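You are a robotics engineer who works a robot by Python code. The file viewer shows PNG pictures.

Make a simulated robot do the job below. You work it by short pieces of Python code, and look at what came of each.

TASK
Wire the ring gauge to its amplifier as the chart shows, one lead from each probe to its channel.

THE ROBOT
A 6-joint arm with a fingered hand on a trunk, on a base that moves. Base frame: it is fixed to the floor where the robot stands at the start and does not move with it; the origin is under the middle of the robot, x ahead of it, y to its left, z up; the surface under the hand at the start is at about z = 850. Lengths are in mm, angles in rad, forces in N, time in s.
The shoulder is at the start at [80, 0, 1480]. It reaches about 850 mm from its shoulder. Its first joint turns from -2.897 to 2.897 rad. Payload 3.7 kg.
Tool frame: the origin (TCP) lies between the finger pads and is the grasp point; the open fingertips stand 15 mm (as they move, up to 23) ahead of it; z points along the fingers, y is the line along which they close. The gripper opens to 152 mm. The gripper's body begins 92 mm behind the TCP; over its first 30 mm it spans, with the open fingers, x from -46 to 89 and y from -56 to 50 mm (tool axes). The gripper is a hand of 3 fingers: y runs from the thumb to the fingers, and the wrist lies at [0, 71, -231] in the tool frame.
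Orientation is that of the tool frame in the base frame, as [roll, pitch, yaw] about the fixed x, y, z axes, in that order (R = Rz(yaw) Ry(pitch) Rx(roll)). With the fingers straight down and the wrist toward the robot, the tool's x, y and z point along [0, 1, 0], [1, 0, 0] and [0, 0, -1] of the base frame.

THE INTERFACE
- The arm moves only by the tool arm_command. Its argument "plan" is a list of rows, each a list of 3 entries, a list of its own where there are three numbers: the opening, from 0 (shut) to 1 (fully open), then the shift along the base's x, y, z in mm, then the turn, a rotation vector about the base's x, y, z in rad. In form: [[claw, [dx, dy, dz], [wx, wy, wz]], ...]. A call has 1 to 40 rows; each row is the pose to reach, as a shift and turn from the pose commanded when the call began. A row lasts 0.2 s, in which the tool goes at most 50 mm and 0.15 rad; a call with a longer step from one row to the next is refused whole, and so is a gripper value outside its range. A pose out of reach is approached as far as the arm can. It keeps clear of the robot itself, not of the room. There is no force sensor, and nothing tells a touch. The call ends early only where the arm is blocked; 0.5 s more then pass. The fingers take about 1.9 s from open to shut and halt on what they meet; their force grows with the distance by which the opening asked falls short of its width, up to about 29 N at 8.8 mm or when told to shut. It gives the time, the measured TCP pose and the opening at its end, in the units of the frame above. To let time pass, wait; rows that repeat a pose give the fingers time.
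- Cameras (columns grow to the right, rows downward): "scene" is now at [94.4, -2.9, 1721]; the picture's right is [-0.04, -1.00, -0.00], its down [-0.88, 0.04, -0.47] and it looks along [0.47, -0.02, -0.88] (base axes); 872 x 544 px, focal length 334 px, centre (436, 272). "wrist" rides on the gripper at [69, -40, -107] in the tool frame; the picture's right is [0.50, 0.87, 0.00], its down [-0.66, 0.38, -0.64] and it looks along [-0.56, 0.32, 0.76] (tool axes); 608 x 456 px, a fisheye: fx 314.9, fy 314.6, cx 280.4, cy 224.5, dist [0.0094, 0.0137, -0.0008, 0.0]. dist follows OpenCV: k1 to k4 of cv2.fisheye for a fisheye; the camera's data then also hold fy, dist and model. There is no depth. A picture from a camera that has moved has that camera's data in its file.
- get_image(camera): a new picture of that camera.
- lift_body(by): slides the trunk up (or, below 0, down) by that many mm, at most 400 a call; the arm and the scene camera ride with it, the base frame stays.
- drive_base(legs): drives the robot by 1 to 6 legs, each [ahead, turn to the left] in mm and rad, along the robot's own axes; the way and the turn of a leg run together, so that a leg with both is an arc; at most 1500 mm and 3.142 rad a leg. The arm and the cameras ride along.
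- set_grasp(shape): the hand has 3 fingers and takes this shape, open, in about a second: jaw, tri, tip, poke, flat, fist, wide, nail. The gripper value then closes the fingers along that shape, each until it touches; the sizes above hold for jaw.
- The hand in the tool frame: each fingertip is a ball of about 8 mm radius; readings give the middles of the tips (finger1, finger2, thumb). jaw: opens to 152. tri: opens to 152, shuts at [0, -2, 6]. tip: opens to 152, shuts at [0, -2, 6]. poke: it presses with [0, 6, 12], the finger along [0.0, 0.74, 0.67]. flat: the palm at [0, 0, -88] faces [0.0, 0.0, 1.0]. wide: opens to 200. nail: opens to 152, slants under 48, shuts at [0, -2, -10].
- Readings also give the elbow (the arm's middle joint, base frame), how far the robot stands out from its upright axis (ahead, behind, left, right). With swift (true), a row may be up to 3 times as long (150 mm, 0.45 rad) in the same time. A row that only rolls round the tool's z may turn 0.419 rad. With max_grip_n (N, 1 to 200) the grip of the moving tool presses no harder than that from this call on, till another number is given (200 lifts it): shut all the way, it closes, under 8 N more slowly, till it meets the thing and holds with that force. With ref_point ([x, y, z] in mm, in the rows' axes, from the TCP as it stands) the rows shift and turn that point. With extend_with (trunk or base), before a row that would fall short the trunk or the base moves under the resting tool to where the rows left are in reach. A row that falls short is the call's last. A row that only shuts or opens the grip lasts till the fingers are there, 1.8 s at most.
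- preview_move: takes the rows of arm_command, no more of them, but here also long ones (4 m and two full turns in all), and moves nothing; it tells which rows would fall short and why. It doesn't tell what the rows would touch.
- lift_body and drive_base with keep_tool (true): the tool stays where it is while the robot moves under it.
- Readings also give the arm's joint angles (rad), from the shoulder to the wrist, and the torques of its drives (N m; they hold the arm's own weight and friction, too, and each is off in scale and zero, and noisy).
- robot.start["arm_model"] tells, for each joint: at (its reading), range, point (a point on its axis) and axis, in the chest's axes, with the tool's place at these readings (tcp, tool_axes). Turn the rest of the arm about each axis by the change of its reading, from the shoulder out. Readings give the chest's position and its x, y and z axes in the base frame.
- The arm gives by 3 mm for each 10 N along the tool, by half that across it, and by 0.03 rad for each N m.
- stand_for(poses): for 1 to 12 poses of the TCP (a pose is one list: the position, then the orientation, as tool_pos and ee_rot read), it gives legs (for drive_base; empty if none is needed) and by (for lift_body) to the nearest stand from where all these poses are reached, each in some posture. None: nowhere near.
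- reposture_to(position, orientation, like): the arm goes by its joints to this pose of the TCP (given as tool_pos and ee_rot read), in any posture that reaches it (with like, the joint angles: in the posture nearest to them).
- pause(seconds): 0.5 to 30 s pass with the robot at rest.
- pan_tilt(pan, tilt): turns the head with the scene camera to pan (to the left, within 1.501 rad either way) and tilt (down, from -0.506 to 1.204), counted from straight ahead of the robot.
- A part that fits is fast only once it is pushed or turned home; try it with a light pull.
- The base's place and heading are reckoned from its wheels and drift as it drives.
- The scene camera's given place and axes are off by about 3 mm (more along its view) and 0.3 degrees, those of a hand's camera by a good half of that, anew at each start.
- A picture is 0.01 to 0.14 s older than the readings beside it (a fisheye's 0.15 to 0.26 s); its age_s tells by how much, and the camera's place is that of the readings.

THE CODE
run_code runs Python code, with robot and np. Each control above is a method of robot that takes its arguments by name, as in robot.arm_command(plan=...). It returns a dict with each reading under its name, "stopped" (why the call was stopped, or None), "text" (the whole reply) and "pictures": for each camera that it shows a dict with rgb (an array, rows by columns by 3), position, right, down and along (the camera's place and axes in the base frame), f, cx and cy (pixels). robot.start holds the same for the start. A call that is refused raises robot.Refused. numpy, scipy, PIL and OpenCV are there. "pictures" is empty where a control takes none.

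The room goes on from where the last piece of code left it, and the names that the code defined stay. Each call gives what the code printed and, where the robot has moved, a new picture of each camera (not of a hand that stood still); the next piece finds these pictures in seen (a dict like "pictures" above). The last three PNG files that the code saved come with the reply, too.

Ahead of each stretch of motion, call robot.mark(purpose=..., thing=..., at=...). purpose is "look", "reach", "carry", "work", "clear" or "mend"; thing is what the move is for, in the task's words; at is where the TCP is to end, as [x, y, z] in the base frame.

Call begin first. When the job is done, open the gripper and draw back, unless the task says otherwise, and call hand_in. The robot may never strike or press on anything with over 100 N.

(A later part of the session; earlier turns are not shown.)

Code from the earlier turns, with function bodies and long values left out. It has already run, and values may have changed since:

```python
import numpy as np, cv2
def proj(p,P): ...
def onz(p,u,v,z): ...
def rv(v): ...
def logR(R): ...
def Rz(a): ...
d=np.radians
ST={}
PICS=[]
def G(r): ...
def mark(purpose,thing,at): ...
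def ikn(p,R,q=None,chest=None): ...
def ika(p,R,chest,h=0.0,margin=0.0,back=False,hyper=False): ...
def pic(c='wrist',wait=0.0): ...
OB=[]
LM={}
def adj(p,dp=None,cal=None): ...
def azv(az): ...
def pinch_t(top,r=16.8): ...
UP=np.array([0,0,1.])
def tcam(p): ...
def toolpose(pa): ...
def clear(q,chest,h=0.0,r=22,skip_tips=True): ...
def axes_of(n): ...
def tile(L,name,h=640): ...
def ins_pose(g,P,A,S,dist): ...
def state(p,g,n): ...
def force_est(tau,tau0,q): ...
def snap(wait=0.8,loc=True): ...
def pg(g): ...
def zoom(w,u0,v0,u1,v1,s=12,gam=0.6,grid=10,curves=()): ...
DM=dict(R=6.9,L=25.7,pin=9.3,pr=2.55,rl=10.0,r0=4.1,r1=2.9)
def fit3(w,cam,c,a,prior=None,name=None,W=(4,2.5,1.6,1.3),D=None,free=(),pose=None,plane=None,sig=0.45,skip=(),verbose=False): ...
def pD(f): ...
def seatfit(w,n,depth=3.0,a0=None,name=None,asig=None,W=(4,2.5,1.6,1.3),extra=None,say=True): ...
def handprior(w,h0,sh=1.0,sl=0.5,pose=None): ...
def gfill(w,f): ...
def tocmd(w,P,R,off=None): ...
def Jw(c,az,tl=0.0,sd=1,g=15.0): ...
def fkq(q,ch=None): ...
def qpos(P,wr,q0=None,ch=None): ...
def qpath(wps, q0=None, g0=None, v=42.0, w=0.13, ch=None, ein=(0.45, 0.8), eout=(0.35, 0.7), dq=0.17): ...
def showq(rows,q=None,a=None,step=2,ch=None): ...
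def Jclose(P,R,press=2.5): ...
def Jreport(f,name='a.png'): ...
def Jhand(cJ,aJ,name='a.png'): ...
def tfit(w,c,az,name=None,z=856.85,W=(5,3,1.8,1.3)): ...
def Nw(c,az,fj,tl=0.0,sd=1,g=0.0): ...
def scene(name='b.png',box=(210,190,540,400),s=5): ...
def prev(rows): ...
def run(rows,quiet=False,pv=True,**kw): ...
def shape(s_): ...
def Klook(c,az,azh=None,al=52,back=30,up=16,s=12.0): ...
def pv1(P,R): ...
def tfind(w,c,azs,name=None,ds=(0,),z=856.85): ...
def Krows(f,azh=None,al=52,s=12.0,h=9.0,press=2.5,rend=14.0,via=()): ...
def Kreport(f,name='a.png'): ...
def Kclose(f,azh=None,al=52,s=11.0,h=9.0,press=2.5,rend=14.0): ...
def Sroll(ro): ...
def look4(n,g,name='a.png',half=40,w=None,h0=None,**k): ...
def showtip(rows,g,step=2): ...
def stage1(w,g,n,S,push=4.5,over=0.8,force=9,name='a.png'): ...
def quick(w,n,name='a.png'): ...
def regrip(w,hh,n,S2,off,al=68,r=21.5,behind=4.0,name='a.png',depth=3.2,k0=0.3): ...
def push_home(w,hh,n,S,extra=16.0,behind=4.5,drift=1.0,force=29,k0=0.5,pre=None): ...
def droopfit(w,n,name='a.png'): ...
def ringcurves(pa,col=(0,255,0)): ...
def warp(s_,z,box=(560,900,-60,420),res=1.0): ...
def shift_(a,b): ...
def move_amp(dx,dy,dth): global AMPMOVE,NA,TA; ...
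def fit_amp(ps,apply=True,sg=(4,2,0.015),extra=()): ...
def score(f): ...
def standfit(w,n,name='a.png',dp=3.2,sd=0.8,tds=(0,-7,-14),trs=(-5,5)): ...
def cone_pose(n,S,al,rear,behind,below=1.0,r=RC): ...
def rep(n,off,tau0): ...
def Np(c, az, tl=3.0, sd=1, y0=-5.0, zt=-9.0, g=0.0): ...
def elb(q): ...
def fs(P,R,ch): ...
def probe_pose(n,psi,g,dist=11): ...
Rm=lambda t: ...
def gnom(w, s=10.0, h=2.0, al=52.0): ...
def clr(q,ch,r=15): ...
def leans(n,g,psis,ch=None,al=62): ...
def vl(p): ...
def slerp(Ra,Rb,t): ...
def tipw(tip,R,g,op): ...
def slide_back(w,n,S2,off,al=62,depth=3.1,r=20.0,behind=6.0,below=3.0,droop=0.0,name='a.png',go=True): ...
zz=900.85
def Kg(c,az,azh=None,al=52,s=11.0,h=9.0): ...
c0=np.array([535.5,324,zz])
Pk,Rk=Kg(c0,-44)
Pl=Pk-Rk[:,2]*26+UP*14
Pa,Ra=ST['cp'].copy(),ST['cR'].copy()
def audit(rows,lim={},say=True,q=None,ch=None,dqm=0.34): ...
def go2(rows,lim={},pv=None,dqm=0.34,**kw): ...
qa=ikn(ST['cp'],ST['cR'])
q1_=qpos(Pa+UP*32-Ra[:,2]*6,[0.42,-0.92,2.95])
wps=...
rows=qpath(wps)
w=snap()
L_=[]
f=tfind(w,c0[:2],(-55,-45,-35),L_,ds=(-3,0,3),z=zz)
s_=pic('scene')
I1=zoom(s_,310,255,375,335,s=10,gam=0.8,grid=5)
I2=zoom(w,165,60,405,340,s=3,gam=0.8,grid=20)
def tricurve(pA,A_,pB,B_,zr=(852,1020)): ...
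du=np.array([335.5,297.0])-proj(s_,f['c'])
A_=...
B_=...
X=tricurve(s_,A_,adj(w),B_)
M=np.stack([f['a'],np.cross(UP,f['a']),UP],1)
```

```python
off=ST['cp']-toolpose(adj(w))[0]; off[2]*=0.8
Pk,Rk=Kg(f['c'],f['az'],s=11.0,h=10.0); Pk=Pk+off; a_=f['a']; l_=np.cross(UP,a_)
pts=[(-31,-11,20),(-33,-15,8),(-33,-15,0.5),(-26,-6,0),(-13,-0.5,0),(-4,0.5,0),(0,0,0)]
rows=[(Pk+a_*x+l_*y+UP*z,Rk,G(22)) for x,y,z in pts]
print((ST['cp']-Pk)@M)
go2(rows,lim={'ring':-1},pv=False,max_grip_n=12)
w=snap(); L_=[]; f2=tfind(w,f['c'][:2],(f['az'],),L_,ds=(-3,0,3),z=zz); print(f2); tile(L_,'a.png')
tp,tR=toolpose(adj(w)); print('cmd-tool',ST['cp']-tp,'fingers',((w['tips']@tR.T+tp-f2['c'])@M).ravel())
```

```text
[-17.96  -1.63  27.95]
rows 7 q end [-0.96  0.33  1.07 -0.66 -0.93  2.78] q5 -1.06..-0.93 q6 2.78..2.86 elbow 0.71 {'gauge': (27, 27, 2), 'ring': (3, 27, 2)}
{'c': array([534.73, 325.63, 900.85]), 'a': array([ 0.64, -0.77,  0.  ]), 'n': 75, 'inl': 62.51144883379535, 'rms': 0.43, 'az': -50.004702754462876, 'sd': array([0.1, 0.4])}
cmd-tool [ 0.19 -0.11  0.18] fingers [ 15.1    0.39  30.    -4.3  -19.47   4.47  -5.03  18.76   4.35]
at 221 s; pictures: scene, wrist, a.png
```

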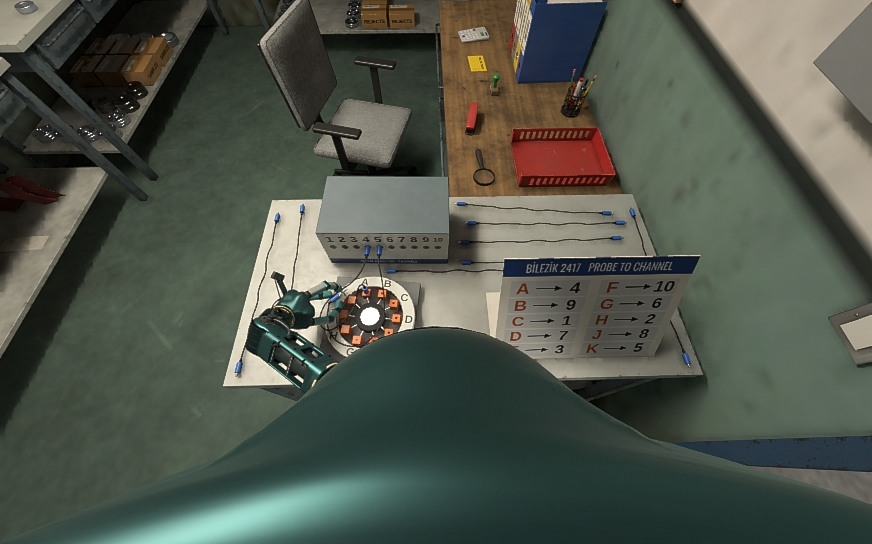

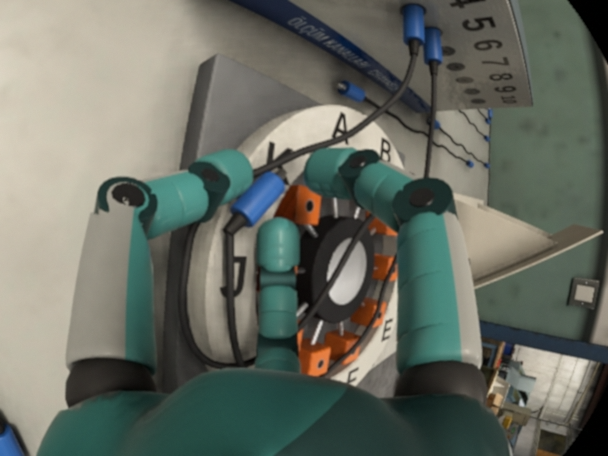

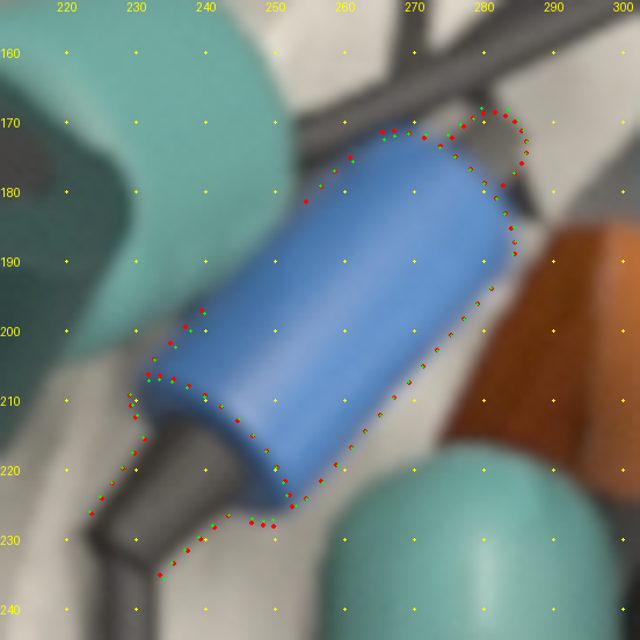

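```python
s_=pic('scene')
I1=zoom(s_,310,270,360,325,s=14,gam=0.8,grid=5)
I2=zoom(w,170,120,330,280,s=5,gam=0.6,grid=10)
tile([I1,I2],'a.png',h=760)
```

```text
at 221 s; pictures: a.png
```

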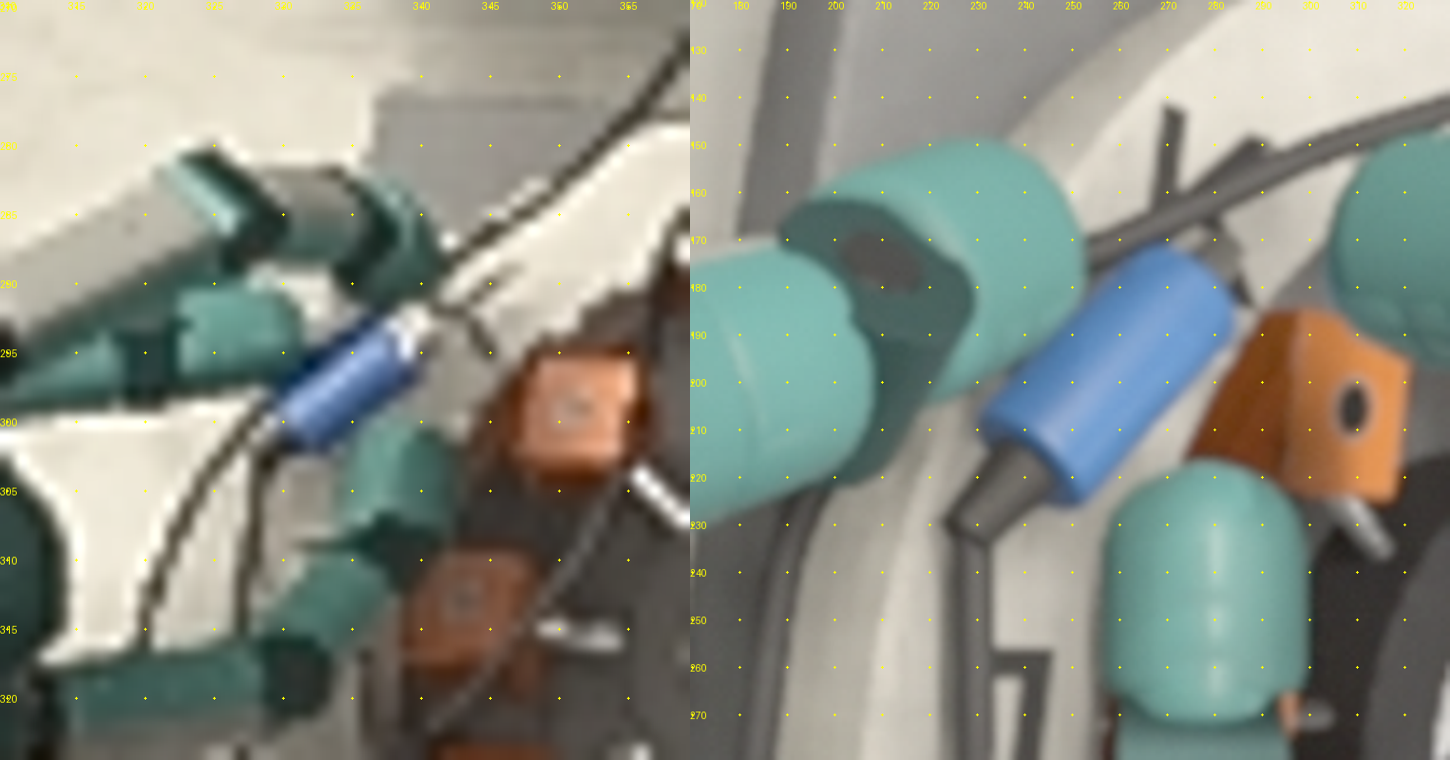

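```python
tp,tR=toolpose(adj(w)); T_=w['tips']@tR.T+tp; m_=T_[1:].mean(0); a_=f2['a']; l_=np.cross(UP,a_)
tgt=f2['c']+a_*(10.8-DM['L']/2-0.5*7*np.cos(d(52)))+UP*1.2
dR=Rz(d(f2['az']-f['az'])*0.7); Pa,Ra=ST['cp'].copy(),ST['cR'].copy()
Pk=Pa+(tgt-m_)+(m_-tp)-dR@(m_-tp); Rk=dR@Ra; dz=0.5*np.sin(d(52)); print(Pk-Pa)
rows=[(Pk,Rk,G(22)),(Pk-UP*(dz*2.5+0.5),Rk,G(19.5)),(Pk-UP*(dz*5+1.0),Rk,G(17)),(Pk-UP*(dz*7+1.2),Rk,G(14))]
go2(rows,lim={'ring':-6},max_grip_n=7)
w,f3,g=Kreport(f2)
```

```text
[ 0.75  0.04 -3.21]
rows 4 q end [-0.96  0.37  0.98 -0.71 -0.92  2.88] q5 -0.94..-0.92 q6 2.86..2.88 elbow 0.78 {'gauge': (22, 22, 2), 'ring': (-2, 27, 2)}
cmd-tool [-1.21 -1.07 -2.32] {'c': array([534.26, 329.21, 900.85]), 'a': array([ 0.59, -0.81,  0.  ]), 'n': 45, 'inl': 38.61878035231564, 'rms': 0.52, 'az': -53.79400236699645, 'sd': array([0.1, 0.4])}
fingers [  9.92   0.97  19.27   0.19 -13.81   3.89  -1.54  14.15   2.32] s=12.2 h=3.1
at 222 s; pictures: scene, wrist, a.png
```

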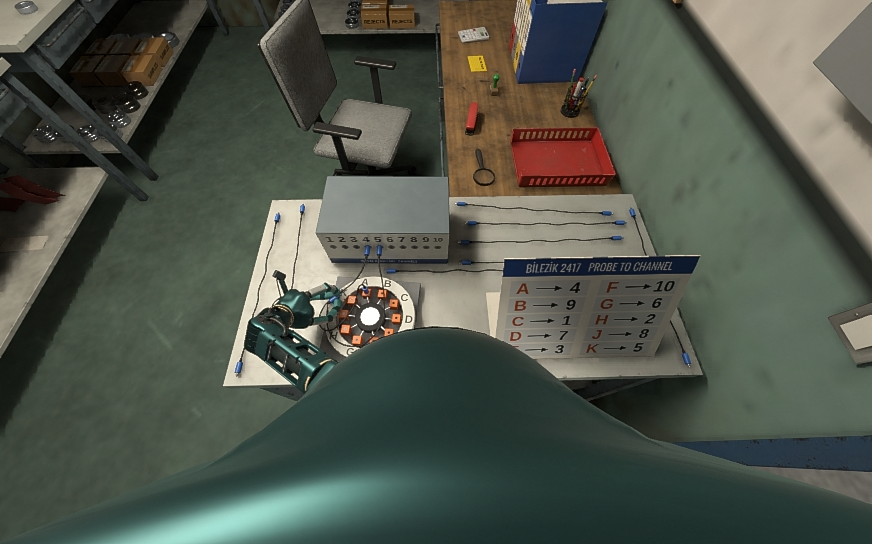

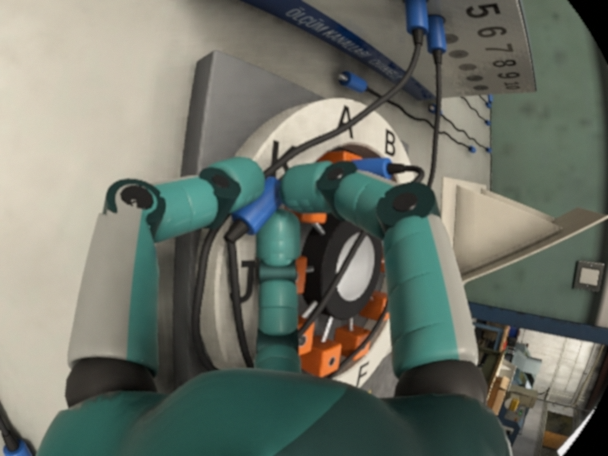

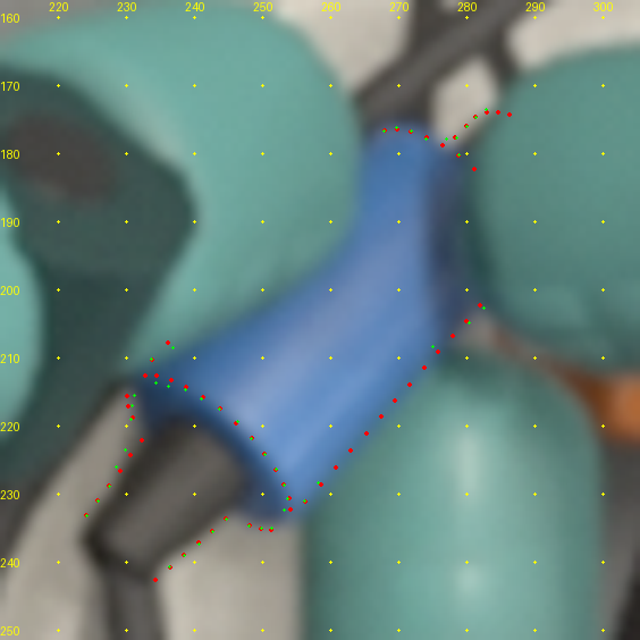

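```python
n='K'; S=azv(d(-102)); op=ST['cg']; g['h']=3.0
def carry_rows(g,Ph,Rh,mids,lift=(6,18)):
    Pa,Ra=ST['cp'].copy(),ST['cR'].copy(); op=ST['cg']; rows=[(Pa+UP*z,Ra,op) for z in lift]
    q0=ikn(*rows[-1][:2]); qh=[q for q in ika(Ph,Rh,ST['chest'],ST['h']) if abs(q[3])<2.0 and q[2]>0.2 and q[4]<0][0]; wps=[]
    for t,tip in mids:     # wrist angles run evenly, the tip goes through the given points
        wr=q0[3:]+(qh[3:]-q0[3:])*t; P=np.array(tip,float)
        for _ in range(5):
            q=qpos(P,wr); P=np.array(tip,float)-fkq(q)[1]@g['tip']
        wps.append((qpos(P,wr),op))
    return rows+qpath(wps+[(qh,op)],q0=q0,ein=(0.7,))
Ph,Rh=ins_pose(g,LM[n],-UP,S,11)
rows=carry_rows(g,Ph,Rh,[(0.12,(545,310,945)),(0.5,(536,298,962)),(0.86,(530,286,945))])
showtip(rows,g,1); audit(rows)
```

```text
0 [546. 310. 905.] [-0.96  0.36  1.01 -0.69 -0.94  2.85] az -54 el 0
1 [546. 310. 917.] [-0.96  0.35  1.08 -0.67 -0.99  2.81] az -54 el 0
2 [547. 312. 924.] [-0.95  0.3   1.2  -0.64 -0.98  2.8 ] az -54 el -2
3 [548. 313. 935.] [-0.92  0.24  1.36 -0.57 -0.96  2.79] az -54 el -7
4 [546. 311. 944.] [-0.89  0.18  1.5  -0.49 -0.94  2.78] az -54 el -13
5 [542. 307. 947.] [-0.83  0.12  1.62 -0.38 -0.92  2.76] az -54 el -19
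6 [541. 304. 952.] [-0.77  0.08  1.7  -0.26 -0.89  2.75] az -54 el -26
7 [540. 302. 957.] [-0.71  0.04  1.78 -0.13 -0.86  2.73] az -53 el -32
8 [539. 300. 962.] [-0.64  0.01  1.83 -0.   -0.83  2.71] az -53 el -38
9 [537. 298. 963.] [-0.57 -0.02  1.86  0.14 -0.8   2.68] az -52 el -45
10 [533. 296. 958.] [-0.5  -0.04  1.86  0.28 -0.77  2.66] az -52 el -52
11 [530. 293. 952.] [-0.43 -0.06  1.85  0.42 -0.74  2.64] az -52 el -58
12 [528. 290. 948.] [-0.36 -0.07  1.82  0.55 -0.71  2.62] az -51 el -64
13 [528. 287. 946.] [-0.3  -0.08  1.8   0.68 -0.68  2.6 ] az -49 el -71
14 [530. 286. 945.] [-0.24 -0.09  1.76  0.8  -0.65  2.58] az -43 el -76
15 [531. 284. 930.] [-0.2  -0.07  1.67  0.92 -0.62  2.56] az -39 el -83
16 [530. 283. 915.] [-0.17 -0.06  1.59  0.99 -0.61  2.55] az -40 el -87
17 [530. 283. 907.] [-0.16 -0.05  1.55  1.02 -0.6   2.55] az -141 el -90
rows 18 q end [-0.16 -0.05  1.55  1.02 -0.6   2.55] q5 -0.99..-0.60 q6 2.55..2.85 elbow 0.30 {'gauge': (29, 22, 0), 'ring': (5, 27, 0), 'plugs': (11, 18, 17)}
at 222 s; pictures: none, as the robot has not moved
```

```python
mark('mend','plug to probe K',Ph)
go2(rows,max_grip_n=8)
w,g=look4(n,g)
```

```text
rows 18 q end [-0.16 -0.05  1.55  1.02 -0.6   2.55] q5 -0.99..-0.60 q6 2.55..2.85 elbow 0.30 {'gauge': (29, 22, 0), 'ring': (5, 27, 0), 'plugs': (11, 18, 17)}
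loc ['s1', 'B', 'C', 'D', 'E', 'H', 'J'] [-0.98 -2.26 -0.54] [ 0.8  0.9 -0.8] res [0.02 0.12 0.1  0.05 0.29 0.51 0.39]
c [-8.22 -4.84  7.94] a [0.51 0.35 0.79] tip [ 3.27  2.91 25.53] rms 0.29 39 alpha 51.8 fing [  6.37   0.19  17.55  -0.72 -13.21   2.63  -2.02  13.87   2.95]
   sd [0.8 1.3]
tip: depth -8.13  right 1.90  down/near -1.26 | tilt 0.8 -3.0 deg | cmd-tool [0.33 2.09 1.75]
at 227 s; pictures: scene, wrist, a.png
```

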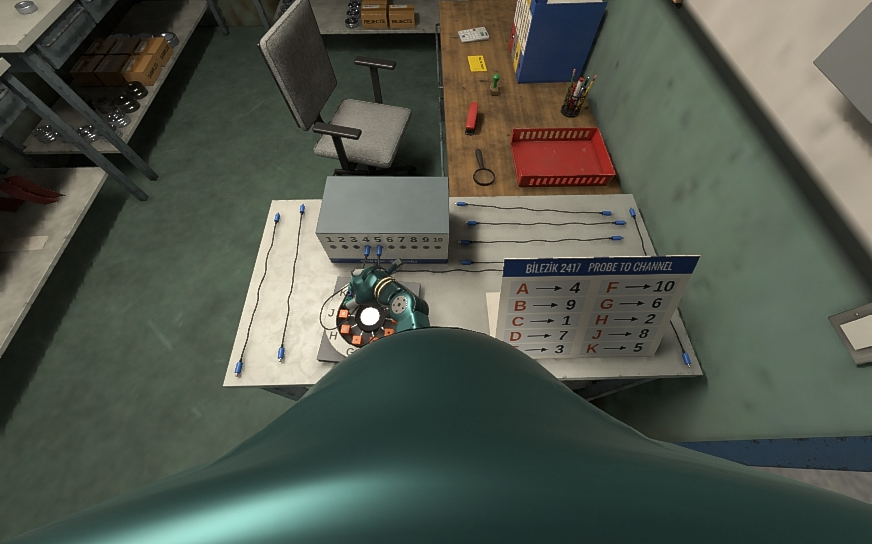

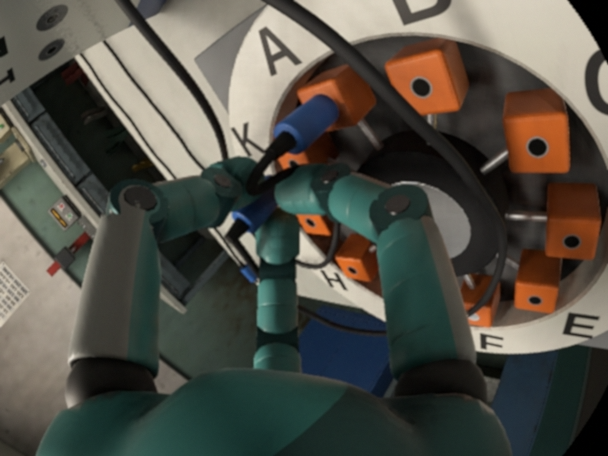

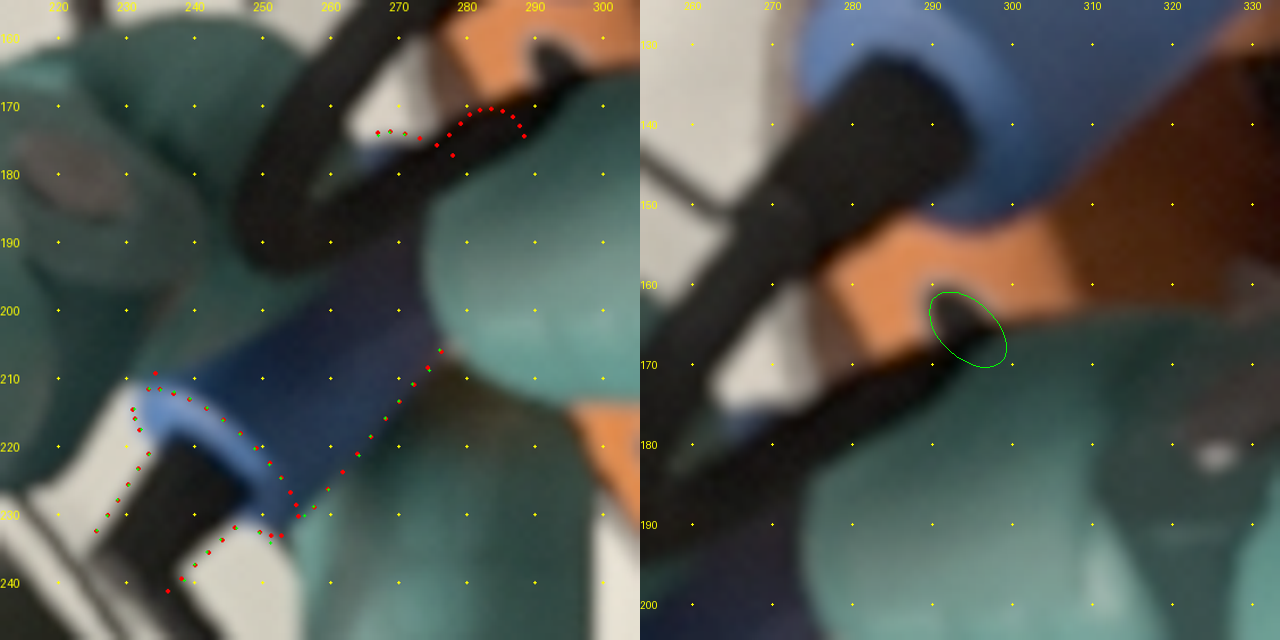

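```python
g['h']=2.6
w,gg,hh,off=stage1(w,g,n,S,push=5.5,over=0.8)
```

```text
ray [-0.27  0.8  -0.54] turn [ 0.8  3.  -0. ]
rows 5 q end [-0.16 -0.02  1.47  1.04 -0.6   2.55] min q5 -0.63 min q3 1.47 {'amp': (64, 34, 0), 'chart': (162, 13, 0), 'gauge': (21, 17, 4), 'wall': (639, 0, 0), 'table': (51, 19, 4), 'ring': (-3, 17, 4), 'plugs': (10, 18, 0)}
t 228.1 p [528.0, 273.6, 914.2] e [-2.726, 0.541, -1.124] gap 14.1 tips [[5.5, 3.5, 2.6], [-13.7, 7.2, 5.3], [-0.6, -15.2, 5.6]] 
  q [-0.157, -0.016, 0.0, 1.468, 1.047, -0.604, 2.538] tau [0.5, 6.69, -0.64, 3.87, -0.2, 0.25, -0.1] chest [62.6, 84.0, 1479.3] stop None
  err [0.51 0.22 0.93] [ 0.   -0.01  0.  ]
loc ['s1', 'B', 'C', 'D', 'E', 'H'] [-0.43 -1.73 -0.39] [ 0.1  0.7 -0.3] res [0.1  0.03 0.06 0.05 0.3  0.35]
force [ 0.73  0.8  -5.78] lag [2.93 0.91 0.13]
c [-9.78 -5.47  6.74] a [0.45 0.33 0.83] tip [ 0.3   1.98 25.31] rms 0.46 37 alpha 56.0 fing [  6.42   0.28  17.02   1.25 -12.88   3.24  -0.05  13.04   3.19]
   sd [0.8 2.6]
tip: depth 2.50  right -3.96  down/near 0.42 | tilt -4.6 0.3 deg | cmd-tool [ 0.21  1.18 -1.18]
K: tip depth 4.3 right 0.2 down -0.2; tilt right 5.0 down -1.6; rms 0.37 n 30 [0.7 1.6]
at 228 s; pictures: scene, wrist, a.png
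```

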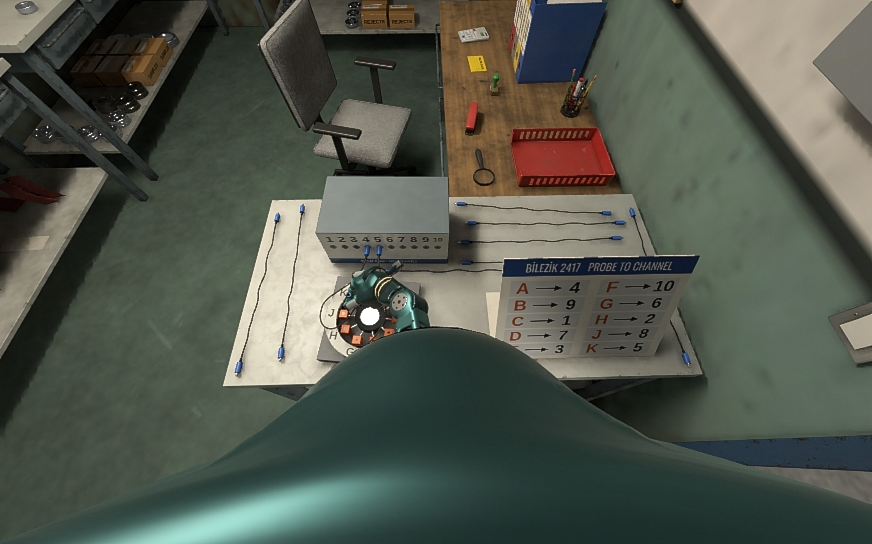

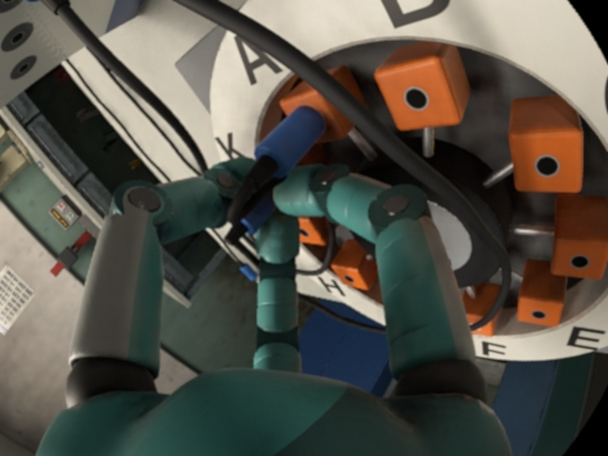

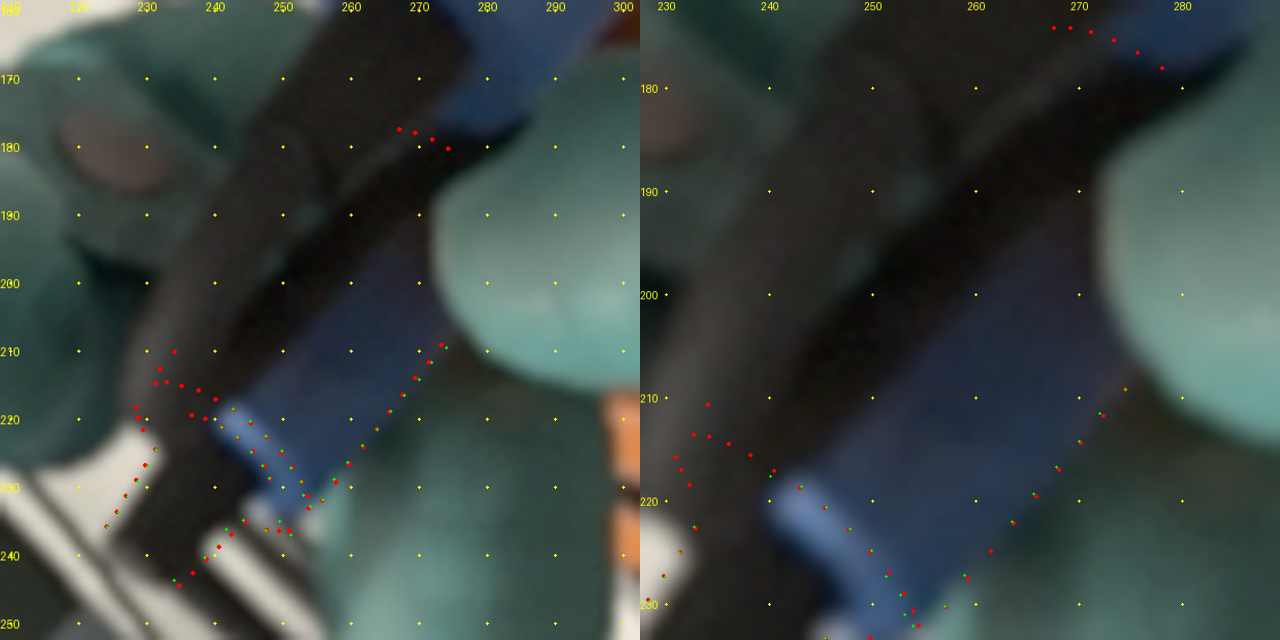

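```python
def byid(i): return [p for p in PICS if p.get('id')==i][0]
print([p.get('id') for p in PICS[-16:] if p.get('model')=='fisheye'])
def rearfit(p,n,say=True,L_=None,h0=3.0):
    o=[]
    for s0 in (8,10,12,14):
        g0=gnom(p,s0,3.0); e_=g0['a']
        pr=lambda c,a:np.r_[handprior(p,h0,1.5)(c,a),(a-e_)/0.05]
        o.append(fit3(p,tcam(p),g0['c'],g0['a'],prior=pr,W=(4,2.5,1.5)))
    f_=max(o,key=score); f_=gfill(p,fit3(p,tcam(p),f_['c'],f_['a'],prior=handprior(p,h0,1.5),W=(2,1.4),name=L_)); pg(f_); state(p,f_,n); return f_
L_=[]
for i,n_ in (('P94','s5'),('P66','A'),('P114','K'),(w['id'],'K')):
    try: p=byid(i); print(i); rearfit(p,n_,L_=L_)
    except Exception as e: print(i,e)
tile(L_,'a.png',h=420)
```

```text
['P109', 'P111', 'P112', 'P114', 'P115', 'P116', 'P118', 'P120', 'P122', 'P123', 'P124']
P94
c [-6.78 -3.86 10.05] a [0.61 0.32 0.73] tip [ 6.82  3.38 26.31] rms 0.35 25 alpha 46.6 fing [  0.7    0.84  15.34  -2.97 -12.06   4.36  -2.83  11.85   4.21]
tip: depth -0.23  right 0.98  down/near -2.17 | tilt 0.6 -4.4 deg | cmd-tool [-108.05   75.21  -42.34]
P66
c [-5.5  -5.49  8.98] a [0.56 0.32 0.77] tip [ 7.    1.66 26.14] rms 0.42 40 alpha 50.0 fing [  3.62  -2.15  14.55  -3.08 -12.46   4.12  -2.1   13.26   0.39]
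tip: depth 2.75  right 0.61  down/near -0.17 | tilt 4.3 -2.1 deg | cmd-tool [-18.65  38.71  -5.33]
P114
c [-8.18 -4.08 10.38] a [0.5  0.33 0.8 ] tip [ 2.91  3.31 28.39] rms 0.51 22 alpha 53.5 fing [  4.75   0.76  19.56  -2.83 -12.98   4.05  -4.37  12.85   3.97]
tip: depth -8.47  right -2.00  down/near -2.09 | tilt -0.9 -4.5 deg | cmd-tool [ -1.66   2.47 -16.45]
P124
c [-9.02 -5.03  7.65] a [0.54 0.33 0.78] tip [ 3.08  2.31 25.01] rms 0.37 27 alpha 50.8 fing [  6.73  -0.04  16.24  -0.34 -12.94   3.08  -0.36  13.01   3.01]
tip: depth 3.81  right -1.56  down/near -0.26 | tilt 1.2 -1.3 deg | cmd-tool [ 0.21  1.18 -1.18]
at 228 s; pictures: a.png
```

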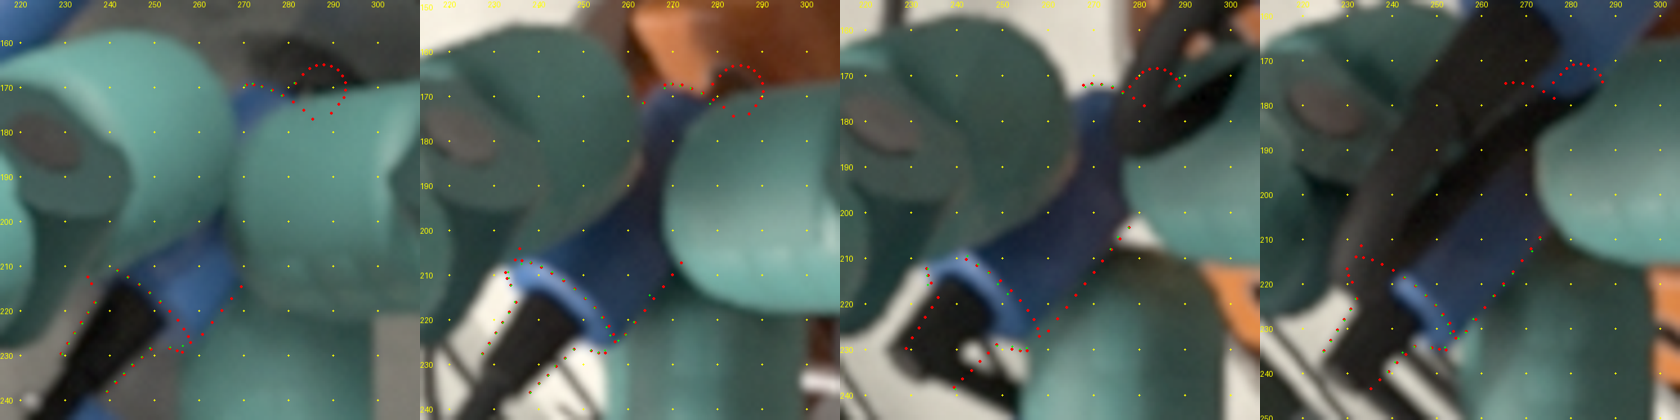

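```python
Pa,Ra=ST['cp'].copy(),ST['cR'].copy()
r=run([(Pa+UP*0.8,Ra,G(18.5)),(Pa+UP*0.8,Ra,G(20))],max_grip_n=12,pv=False)
w2=snap(); L_=[]
zoom(w2,210,140,320,255,s=7,gam=0.5).save('a.png')
```

```text
t 229.5 p [527.0, 274.3, 914.3] e [-2.731, 0.537, -1.128] gap 24.7 tips [[15.9, 9.6, 6.8], [-17.7, 9.8, 6.2], [-0.1, -20.6, 5.7]] 
  q [-0.161, -0.017, 0.0, 1.475, 1.033, -0.606, 2.552] tau [0.91, 6.16, -0.67, 3.92, -0.63, 0.2, -0.12] chest [63.3, 85.0, 1478.7] stop None
  err [-0.49  0.92  0.23] [-0. -0.  0.]
at 229 s; pictures: scene, wrist, a.png
```

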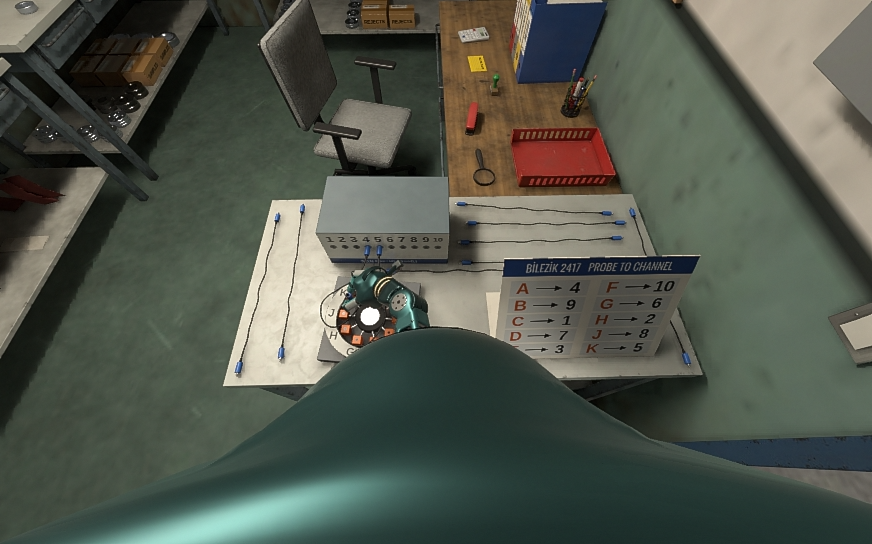

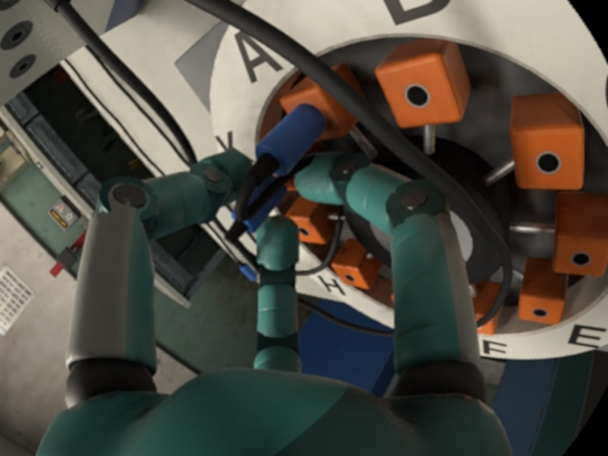

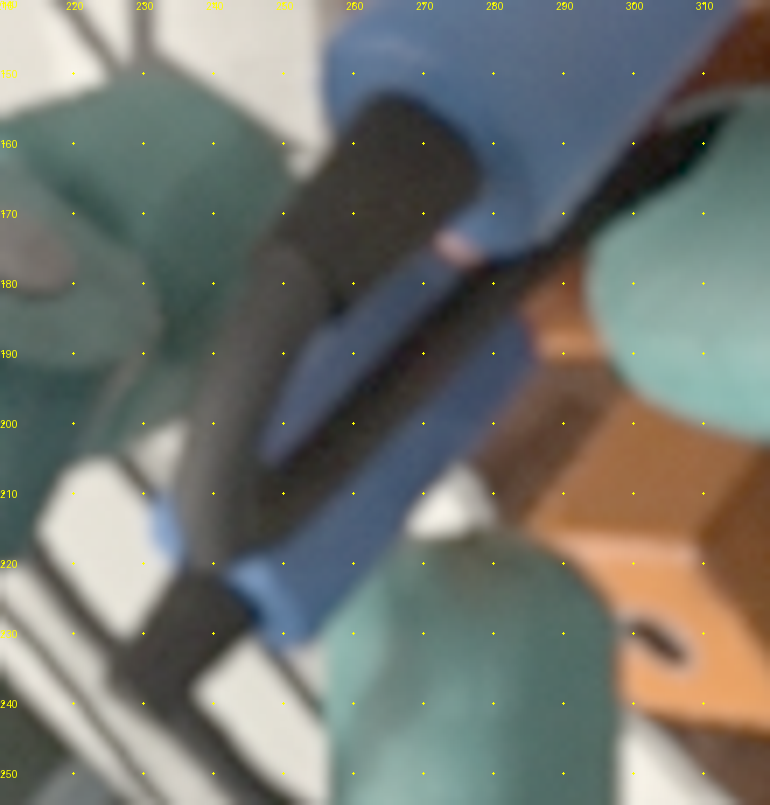

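```python
def slide_back(w,n,S2,off,al=62,depth=3.1,r=20.0,behind=6.0,below=3.0,droop=0.0,name='a.png',opened=False,lim={}):
    ax,ay,nn=axes_of(n); A=-nn
    rear=LM[n]+A*(depth-DM['pin']-DM['L'])-UP*droop
    P,R=cone_pose(n,S2,al,rear,behind+0.7,below,12.1); Pc,Rc=tocmd(w,P,R,off)
    Pa,Ra=ST['cp'].copy(),ST['cR'].copy(); P1=Pa if opened else Pa-A*0.8; dR=logR(Rc@Ra.T); D=Pc-P1
    m=max(2,int(np.ceil(np.linalg.norm(dR)/0.135)))
    rows=[] if opened else [(P1,Ra,G(r-1.5)),(P1,Ra,G(r))]
    rows+=[(P1+D*min(1,(k+1.3)/(m+0.3)),rv(dR*(k+1)/m)@Ra,G(r)) for k in range(m)]
    mark('work','plug home in '+('channel '+n[1:] if n[0]=='s' else 'probe '+n),Pc+A*8)
    go2(rows,lim={**{'ring':-9,'amp':-9},**lim},pv=False,max_grip_n=12); w=snap(); hh=standfit(w,n,name); print('tips',w['tips'].ravel()); return w,hh
S2=azv(d(-96))
w,hh=slide_back(w2,n,S2,off,opened=True)
```

```text
rows 2 q end [-0.23  0.06  1.59  0.65 -0.82  2.85] q5 -0.82..-0.71 q6 2.74..2.85 elbow 0.40 {'ring': (10, 17, 0), 'plugs': (10, 18, 0)}
K: tip depth 3.5 right 0.1 down -0.5; tilt right 6.0 down -2.5; rms 0.45 n 60 [0.7 1. ]
cmd-tool [0.86 2.08 0.82] rear off [-3.63  1.11] fingers from rear (in,right,down) [  9.74  28.82   1.26  -9.72  -5.37  15.89 -10.17  -1.4  -19.01]
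tips [ 24.1  13.    8.1 -17.7   9.8   6.2  -0.1 -20.6   5.7]
at 231 s; pictures: scene, wrist, a.png
```

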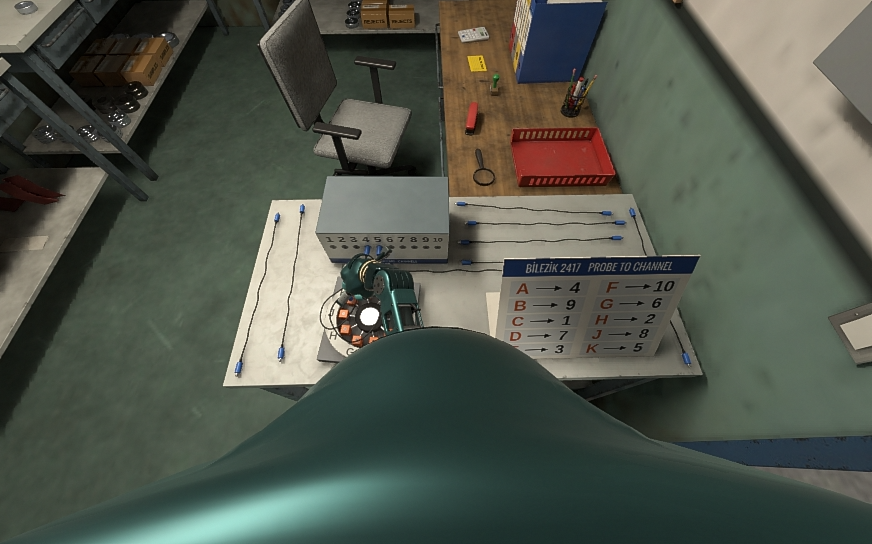

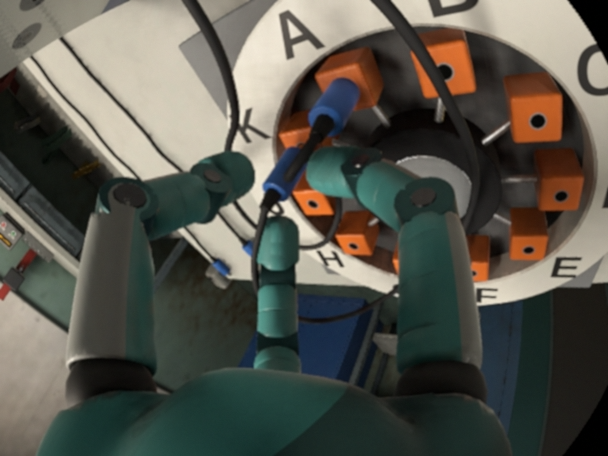

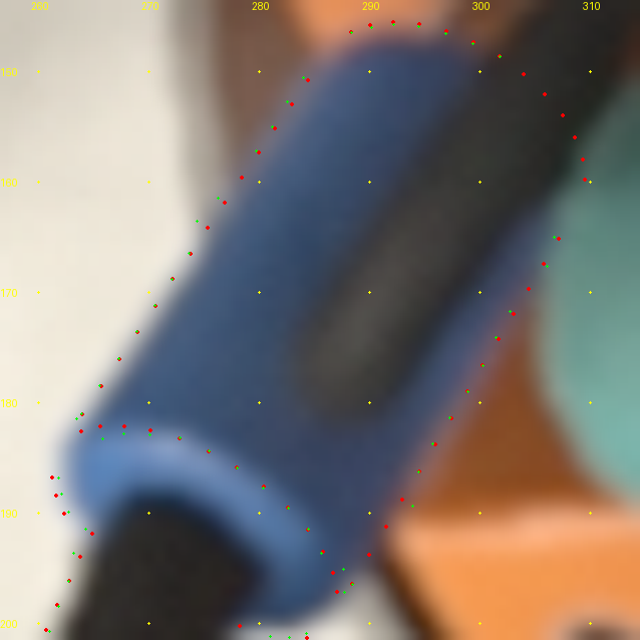

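```python
def cone_close(w,hh,n,S2,behind=5.8,below=2.8,force=5,lim={}):
    ax,ay,nn=axes_of(n); A=-nn; M=np.stack([A,ax,ay],1); rear=hh['c']-hh['a']*DM['L']/2; rear=rear+hh['a']*np.clip(3.2-hh['depth'],-0.6,0.6)
    tp,tR=toolpose(adj(w)); off=ST['cp']-tp; m=pinch_t('f1',12.1); m[2]=5.2
    u=S2-hh['a']*(S2@hh['a']); u/=np.linalg.norm(u); P=rear-hh['a']*behind-u*below-tR@m; print('shift',(P-tp)@M)
    Pc=P+off; Ra=ST['cR'].copy(); tau0=ST['r']['joint torques']
    go2([(Pc,Ra,G(15.5)),(Pc,Ra,G(8))],lim={**{'ring':-3},**lim},max_grip_n=force)
    t=np.array(ST['r']['fingertips']); r=np.hypot(t[:,0],t[:,1]); print('closed r',r,'z',t[:,2])
    e=LM[n]-(P+tR@m); e-=A*(e@A); e=e-S2*1.5
    ok=r[0]>7.5 and 10<r[1:].mean()<13.8
    return dict(e=e,off=off,tau0=tau0,ok=ok,P=Pc,R=Ra,rear=rear)
def cone_push(cc,n,S2,tot=None,force=7,lim={}):
    ax,ay,nn=axes_of(n); A=-nn; M=np.stack([A,ax,ay],1); e=cc['e']; e2=e*(1+1.2/max(np.linalg.norm(e),2.0)); Pc,Ra=cc['P'],cc['R']
    tot=(15.0 if n[0]=='s' else 16.0) if tot is None else tot
    rows=[(Pc+e2*0.6+A*1.5,Ra,G(8)),(Pc+e2+A*4.5,Ra,G(8)),(Pc+e2+A*8.5,Ra,G(8)),(Pc+e*0.5+e2*0.5+A*12.5,Ra,G(8)),(Pc+e+A*tot,Ra,G(8))]
    go2(rows,lim={**{'ring':-6,'amp':-6},**lim},max_grip_n=force); return pushrep(cc,n)
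def pushrep(cc,n):
    ax,ay,nn=axes_of(n); M=np.stack([-nn,ax,ay],1); w=snap(wait=0.5); tp,tR=toolpose(adj(w)); F=force_est(ST['r']['joint torques'],cc['tau0'],ST['q'])@M
    fg=(w['tips']@tR.T+tp-(LM[n]+nn*DM['L']))@M
    print('force',F,'lag',(ST['cp']-tp-cc['off'])@M,'\nfingers from home rear',fg.ravel(),'pair',fg[1:].mean(0),'r',np.hypot(*w['tips'][:,:2].T)); cc['F']=F; cc['lag']=(ST['cp']-tp-cc['off'])@-nn; cc['pair']=fg[1:].mean(0)
    m=proj(adj(w),LM[n]); th=np.linspace(0,2*np.pi,30)
    zoom(w,m[0]-50,m[1]-25,m[0]+30,m[1]+70,s=6,gam=0.6,curves=[(proj(adj(w),[LM[n]+6.85*(ax*np.cos(t)+ay*np.sin(t)) for t in th]),(0,255,0))]).save('a.png'); return w
cc=cone_close(w,hh,n,S2)
if cc['ok']: w=cone_push(cc,n,S2)
else: w=pushrep(cc,n)
```

```text
shift [ 2.75 -4.18  0.86]
rows 2 q end [-0.25  0.05  1.59  0.64 -0.8   2.86] q5 -0.80..-0.80 q6 2.86..2.86 elbow 0.44 {'ring': (21, 17, 0), 'plugs': (13, 18, 0)}
closed r [14.23  9.64 16.5 ] z [7.1 8.4 7.6]
rows 5 q end [-0.23  0.06  1.52  0.7  -0.76  2.79] q5 -0.80..-0.76 q6 2.79..2.84 elbow 0.44 {'ring': (6, 17, 4), 'plugs': (7, 18, 3)}
force [24.65 -2.8  -4.26] lag [12.1  -0.56  1.46] 
fingers from home rear [  0.4   14.77   1.09  -5.96  -1.25   7.35  -7.9   -1.25 -13.64] pair [-6.93 -1.25 -3.15] r [11.9  10.12 14.01]
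at 233 s; pictures: scene, wrist, a.png
```

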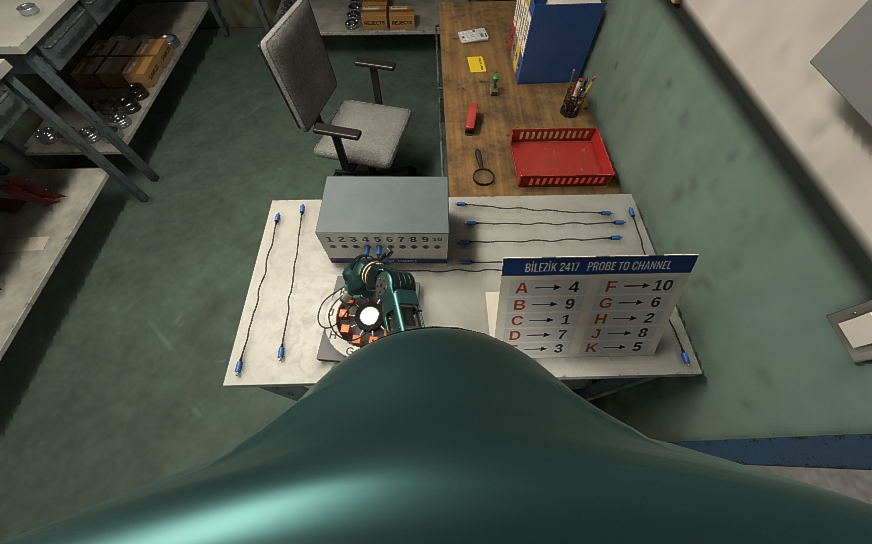

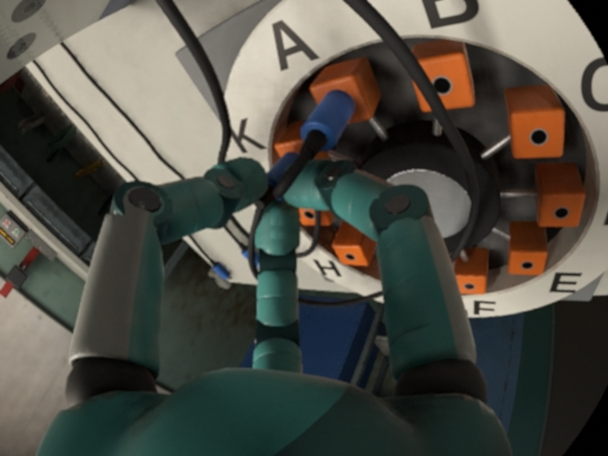

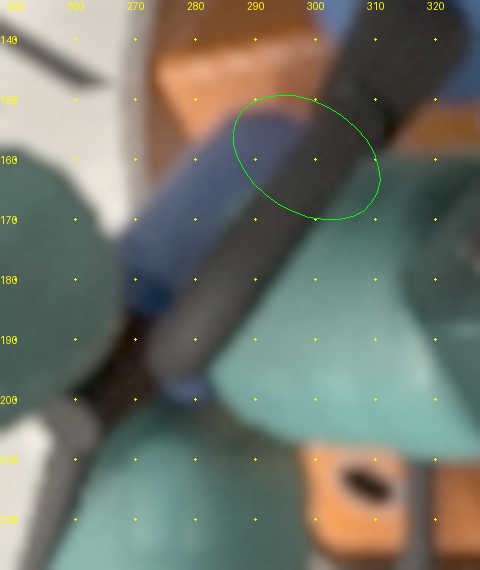

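```python
ax,ay,nn=axes_of(n); o=[]
for dp in (9.5,7,5):
    for td in (0,6,12):
        a0=-nn+ay*np.tan(d(td)); a0/=np.linalg.norm(a0)
        o.append(seatfit(w,n,dp,a0=a0,say=False,W=(3,2,1.4),asig=8))
for x in sorted(o,key=score)[-5:]: print(round(x['depth'],1),np.round(np.degrees([x['a']@ax,x['a']@ay]),1),x['n'],x['rms'],round(score(x),1))
f_=max(o,key=score); L_=[]; hh=seatfit(w,n,f_['depth'],a0=f_['a'],name=L_,W=(2,1.4)); tile(L_,'a.png')
```

```text
6.2 [1.  6.4] 21 0.44 13.1
5.0 [-4.2  9.5] 20 0.47 13.2
10.2 [2.2 5. ] 22 0.45 14.0
6.6 [2.9 5.9] 24 0.46 14.6
6.5 [2.7 5.8] 24 0.45 15.3
K: tip depth 6.5 right 0.0 down 0.0; tilt right 2.6 down 5.8; rms 0.47 n 25 [1.3 2.6]
at 233 s; pictures: a.png
```

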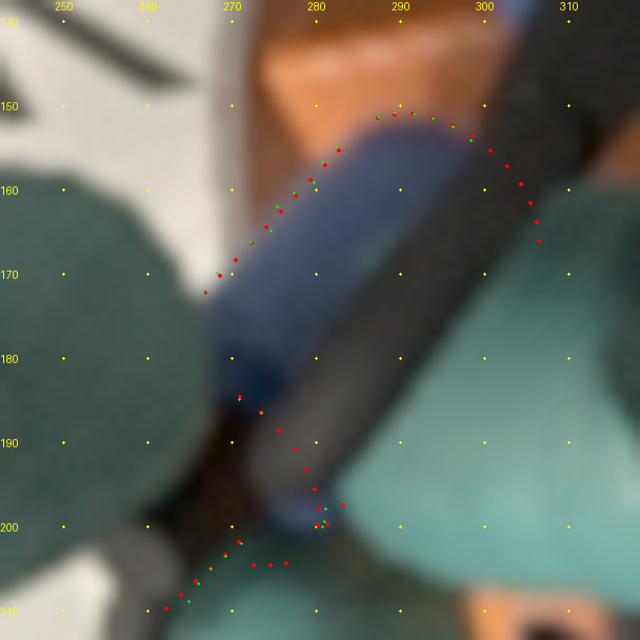

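```python
Pa,Ra=ST['cp'].copy(),ST['cR'].copy(); A=-nn
e=ay*4.3+ax*0.6
go2([(Pa+e*0.6,Ra,G(8)),(Pa+e+A*0.7,Ra,G(8))],lim={'ring':-6},max_grip_n=7)
w=pushrep(cc,n)
```

```text
rows 2 q end [-0.23  0.06  1.52  0.7  -0.76  2.79] q5 -0.76..-0.76 q6 2.79..2.79 elbow 0.45 {'gauge': (29, 17, 1), 'ring': (5, 17, 1), 'plugs': (10, 18, 0)}
force [17.13  0.81  0.  ] lag [8.92 0.89 2.41] 
fingers from home rear [  4.27  13.94   4.42  -2.05  -2.09  10.69  -4.04  -2.09 -10.29] pair [-3.04 -2.09  0.2 ] r [11.9  10.12 14.01]
at 234 s; pictures: scene, wrist, a.png
```

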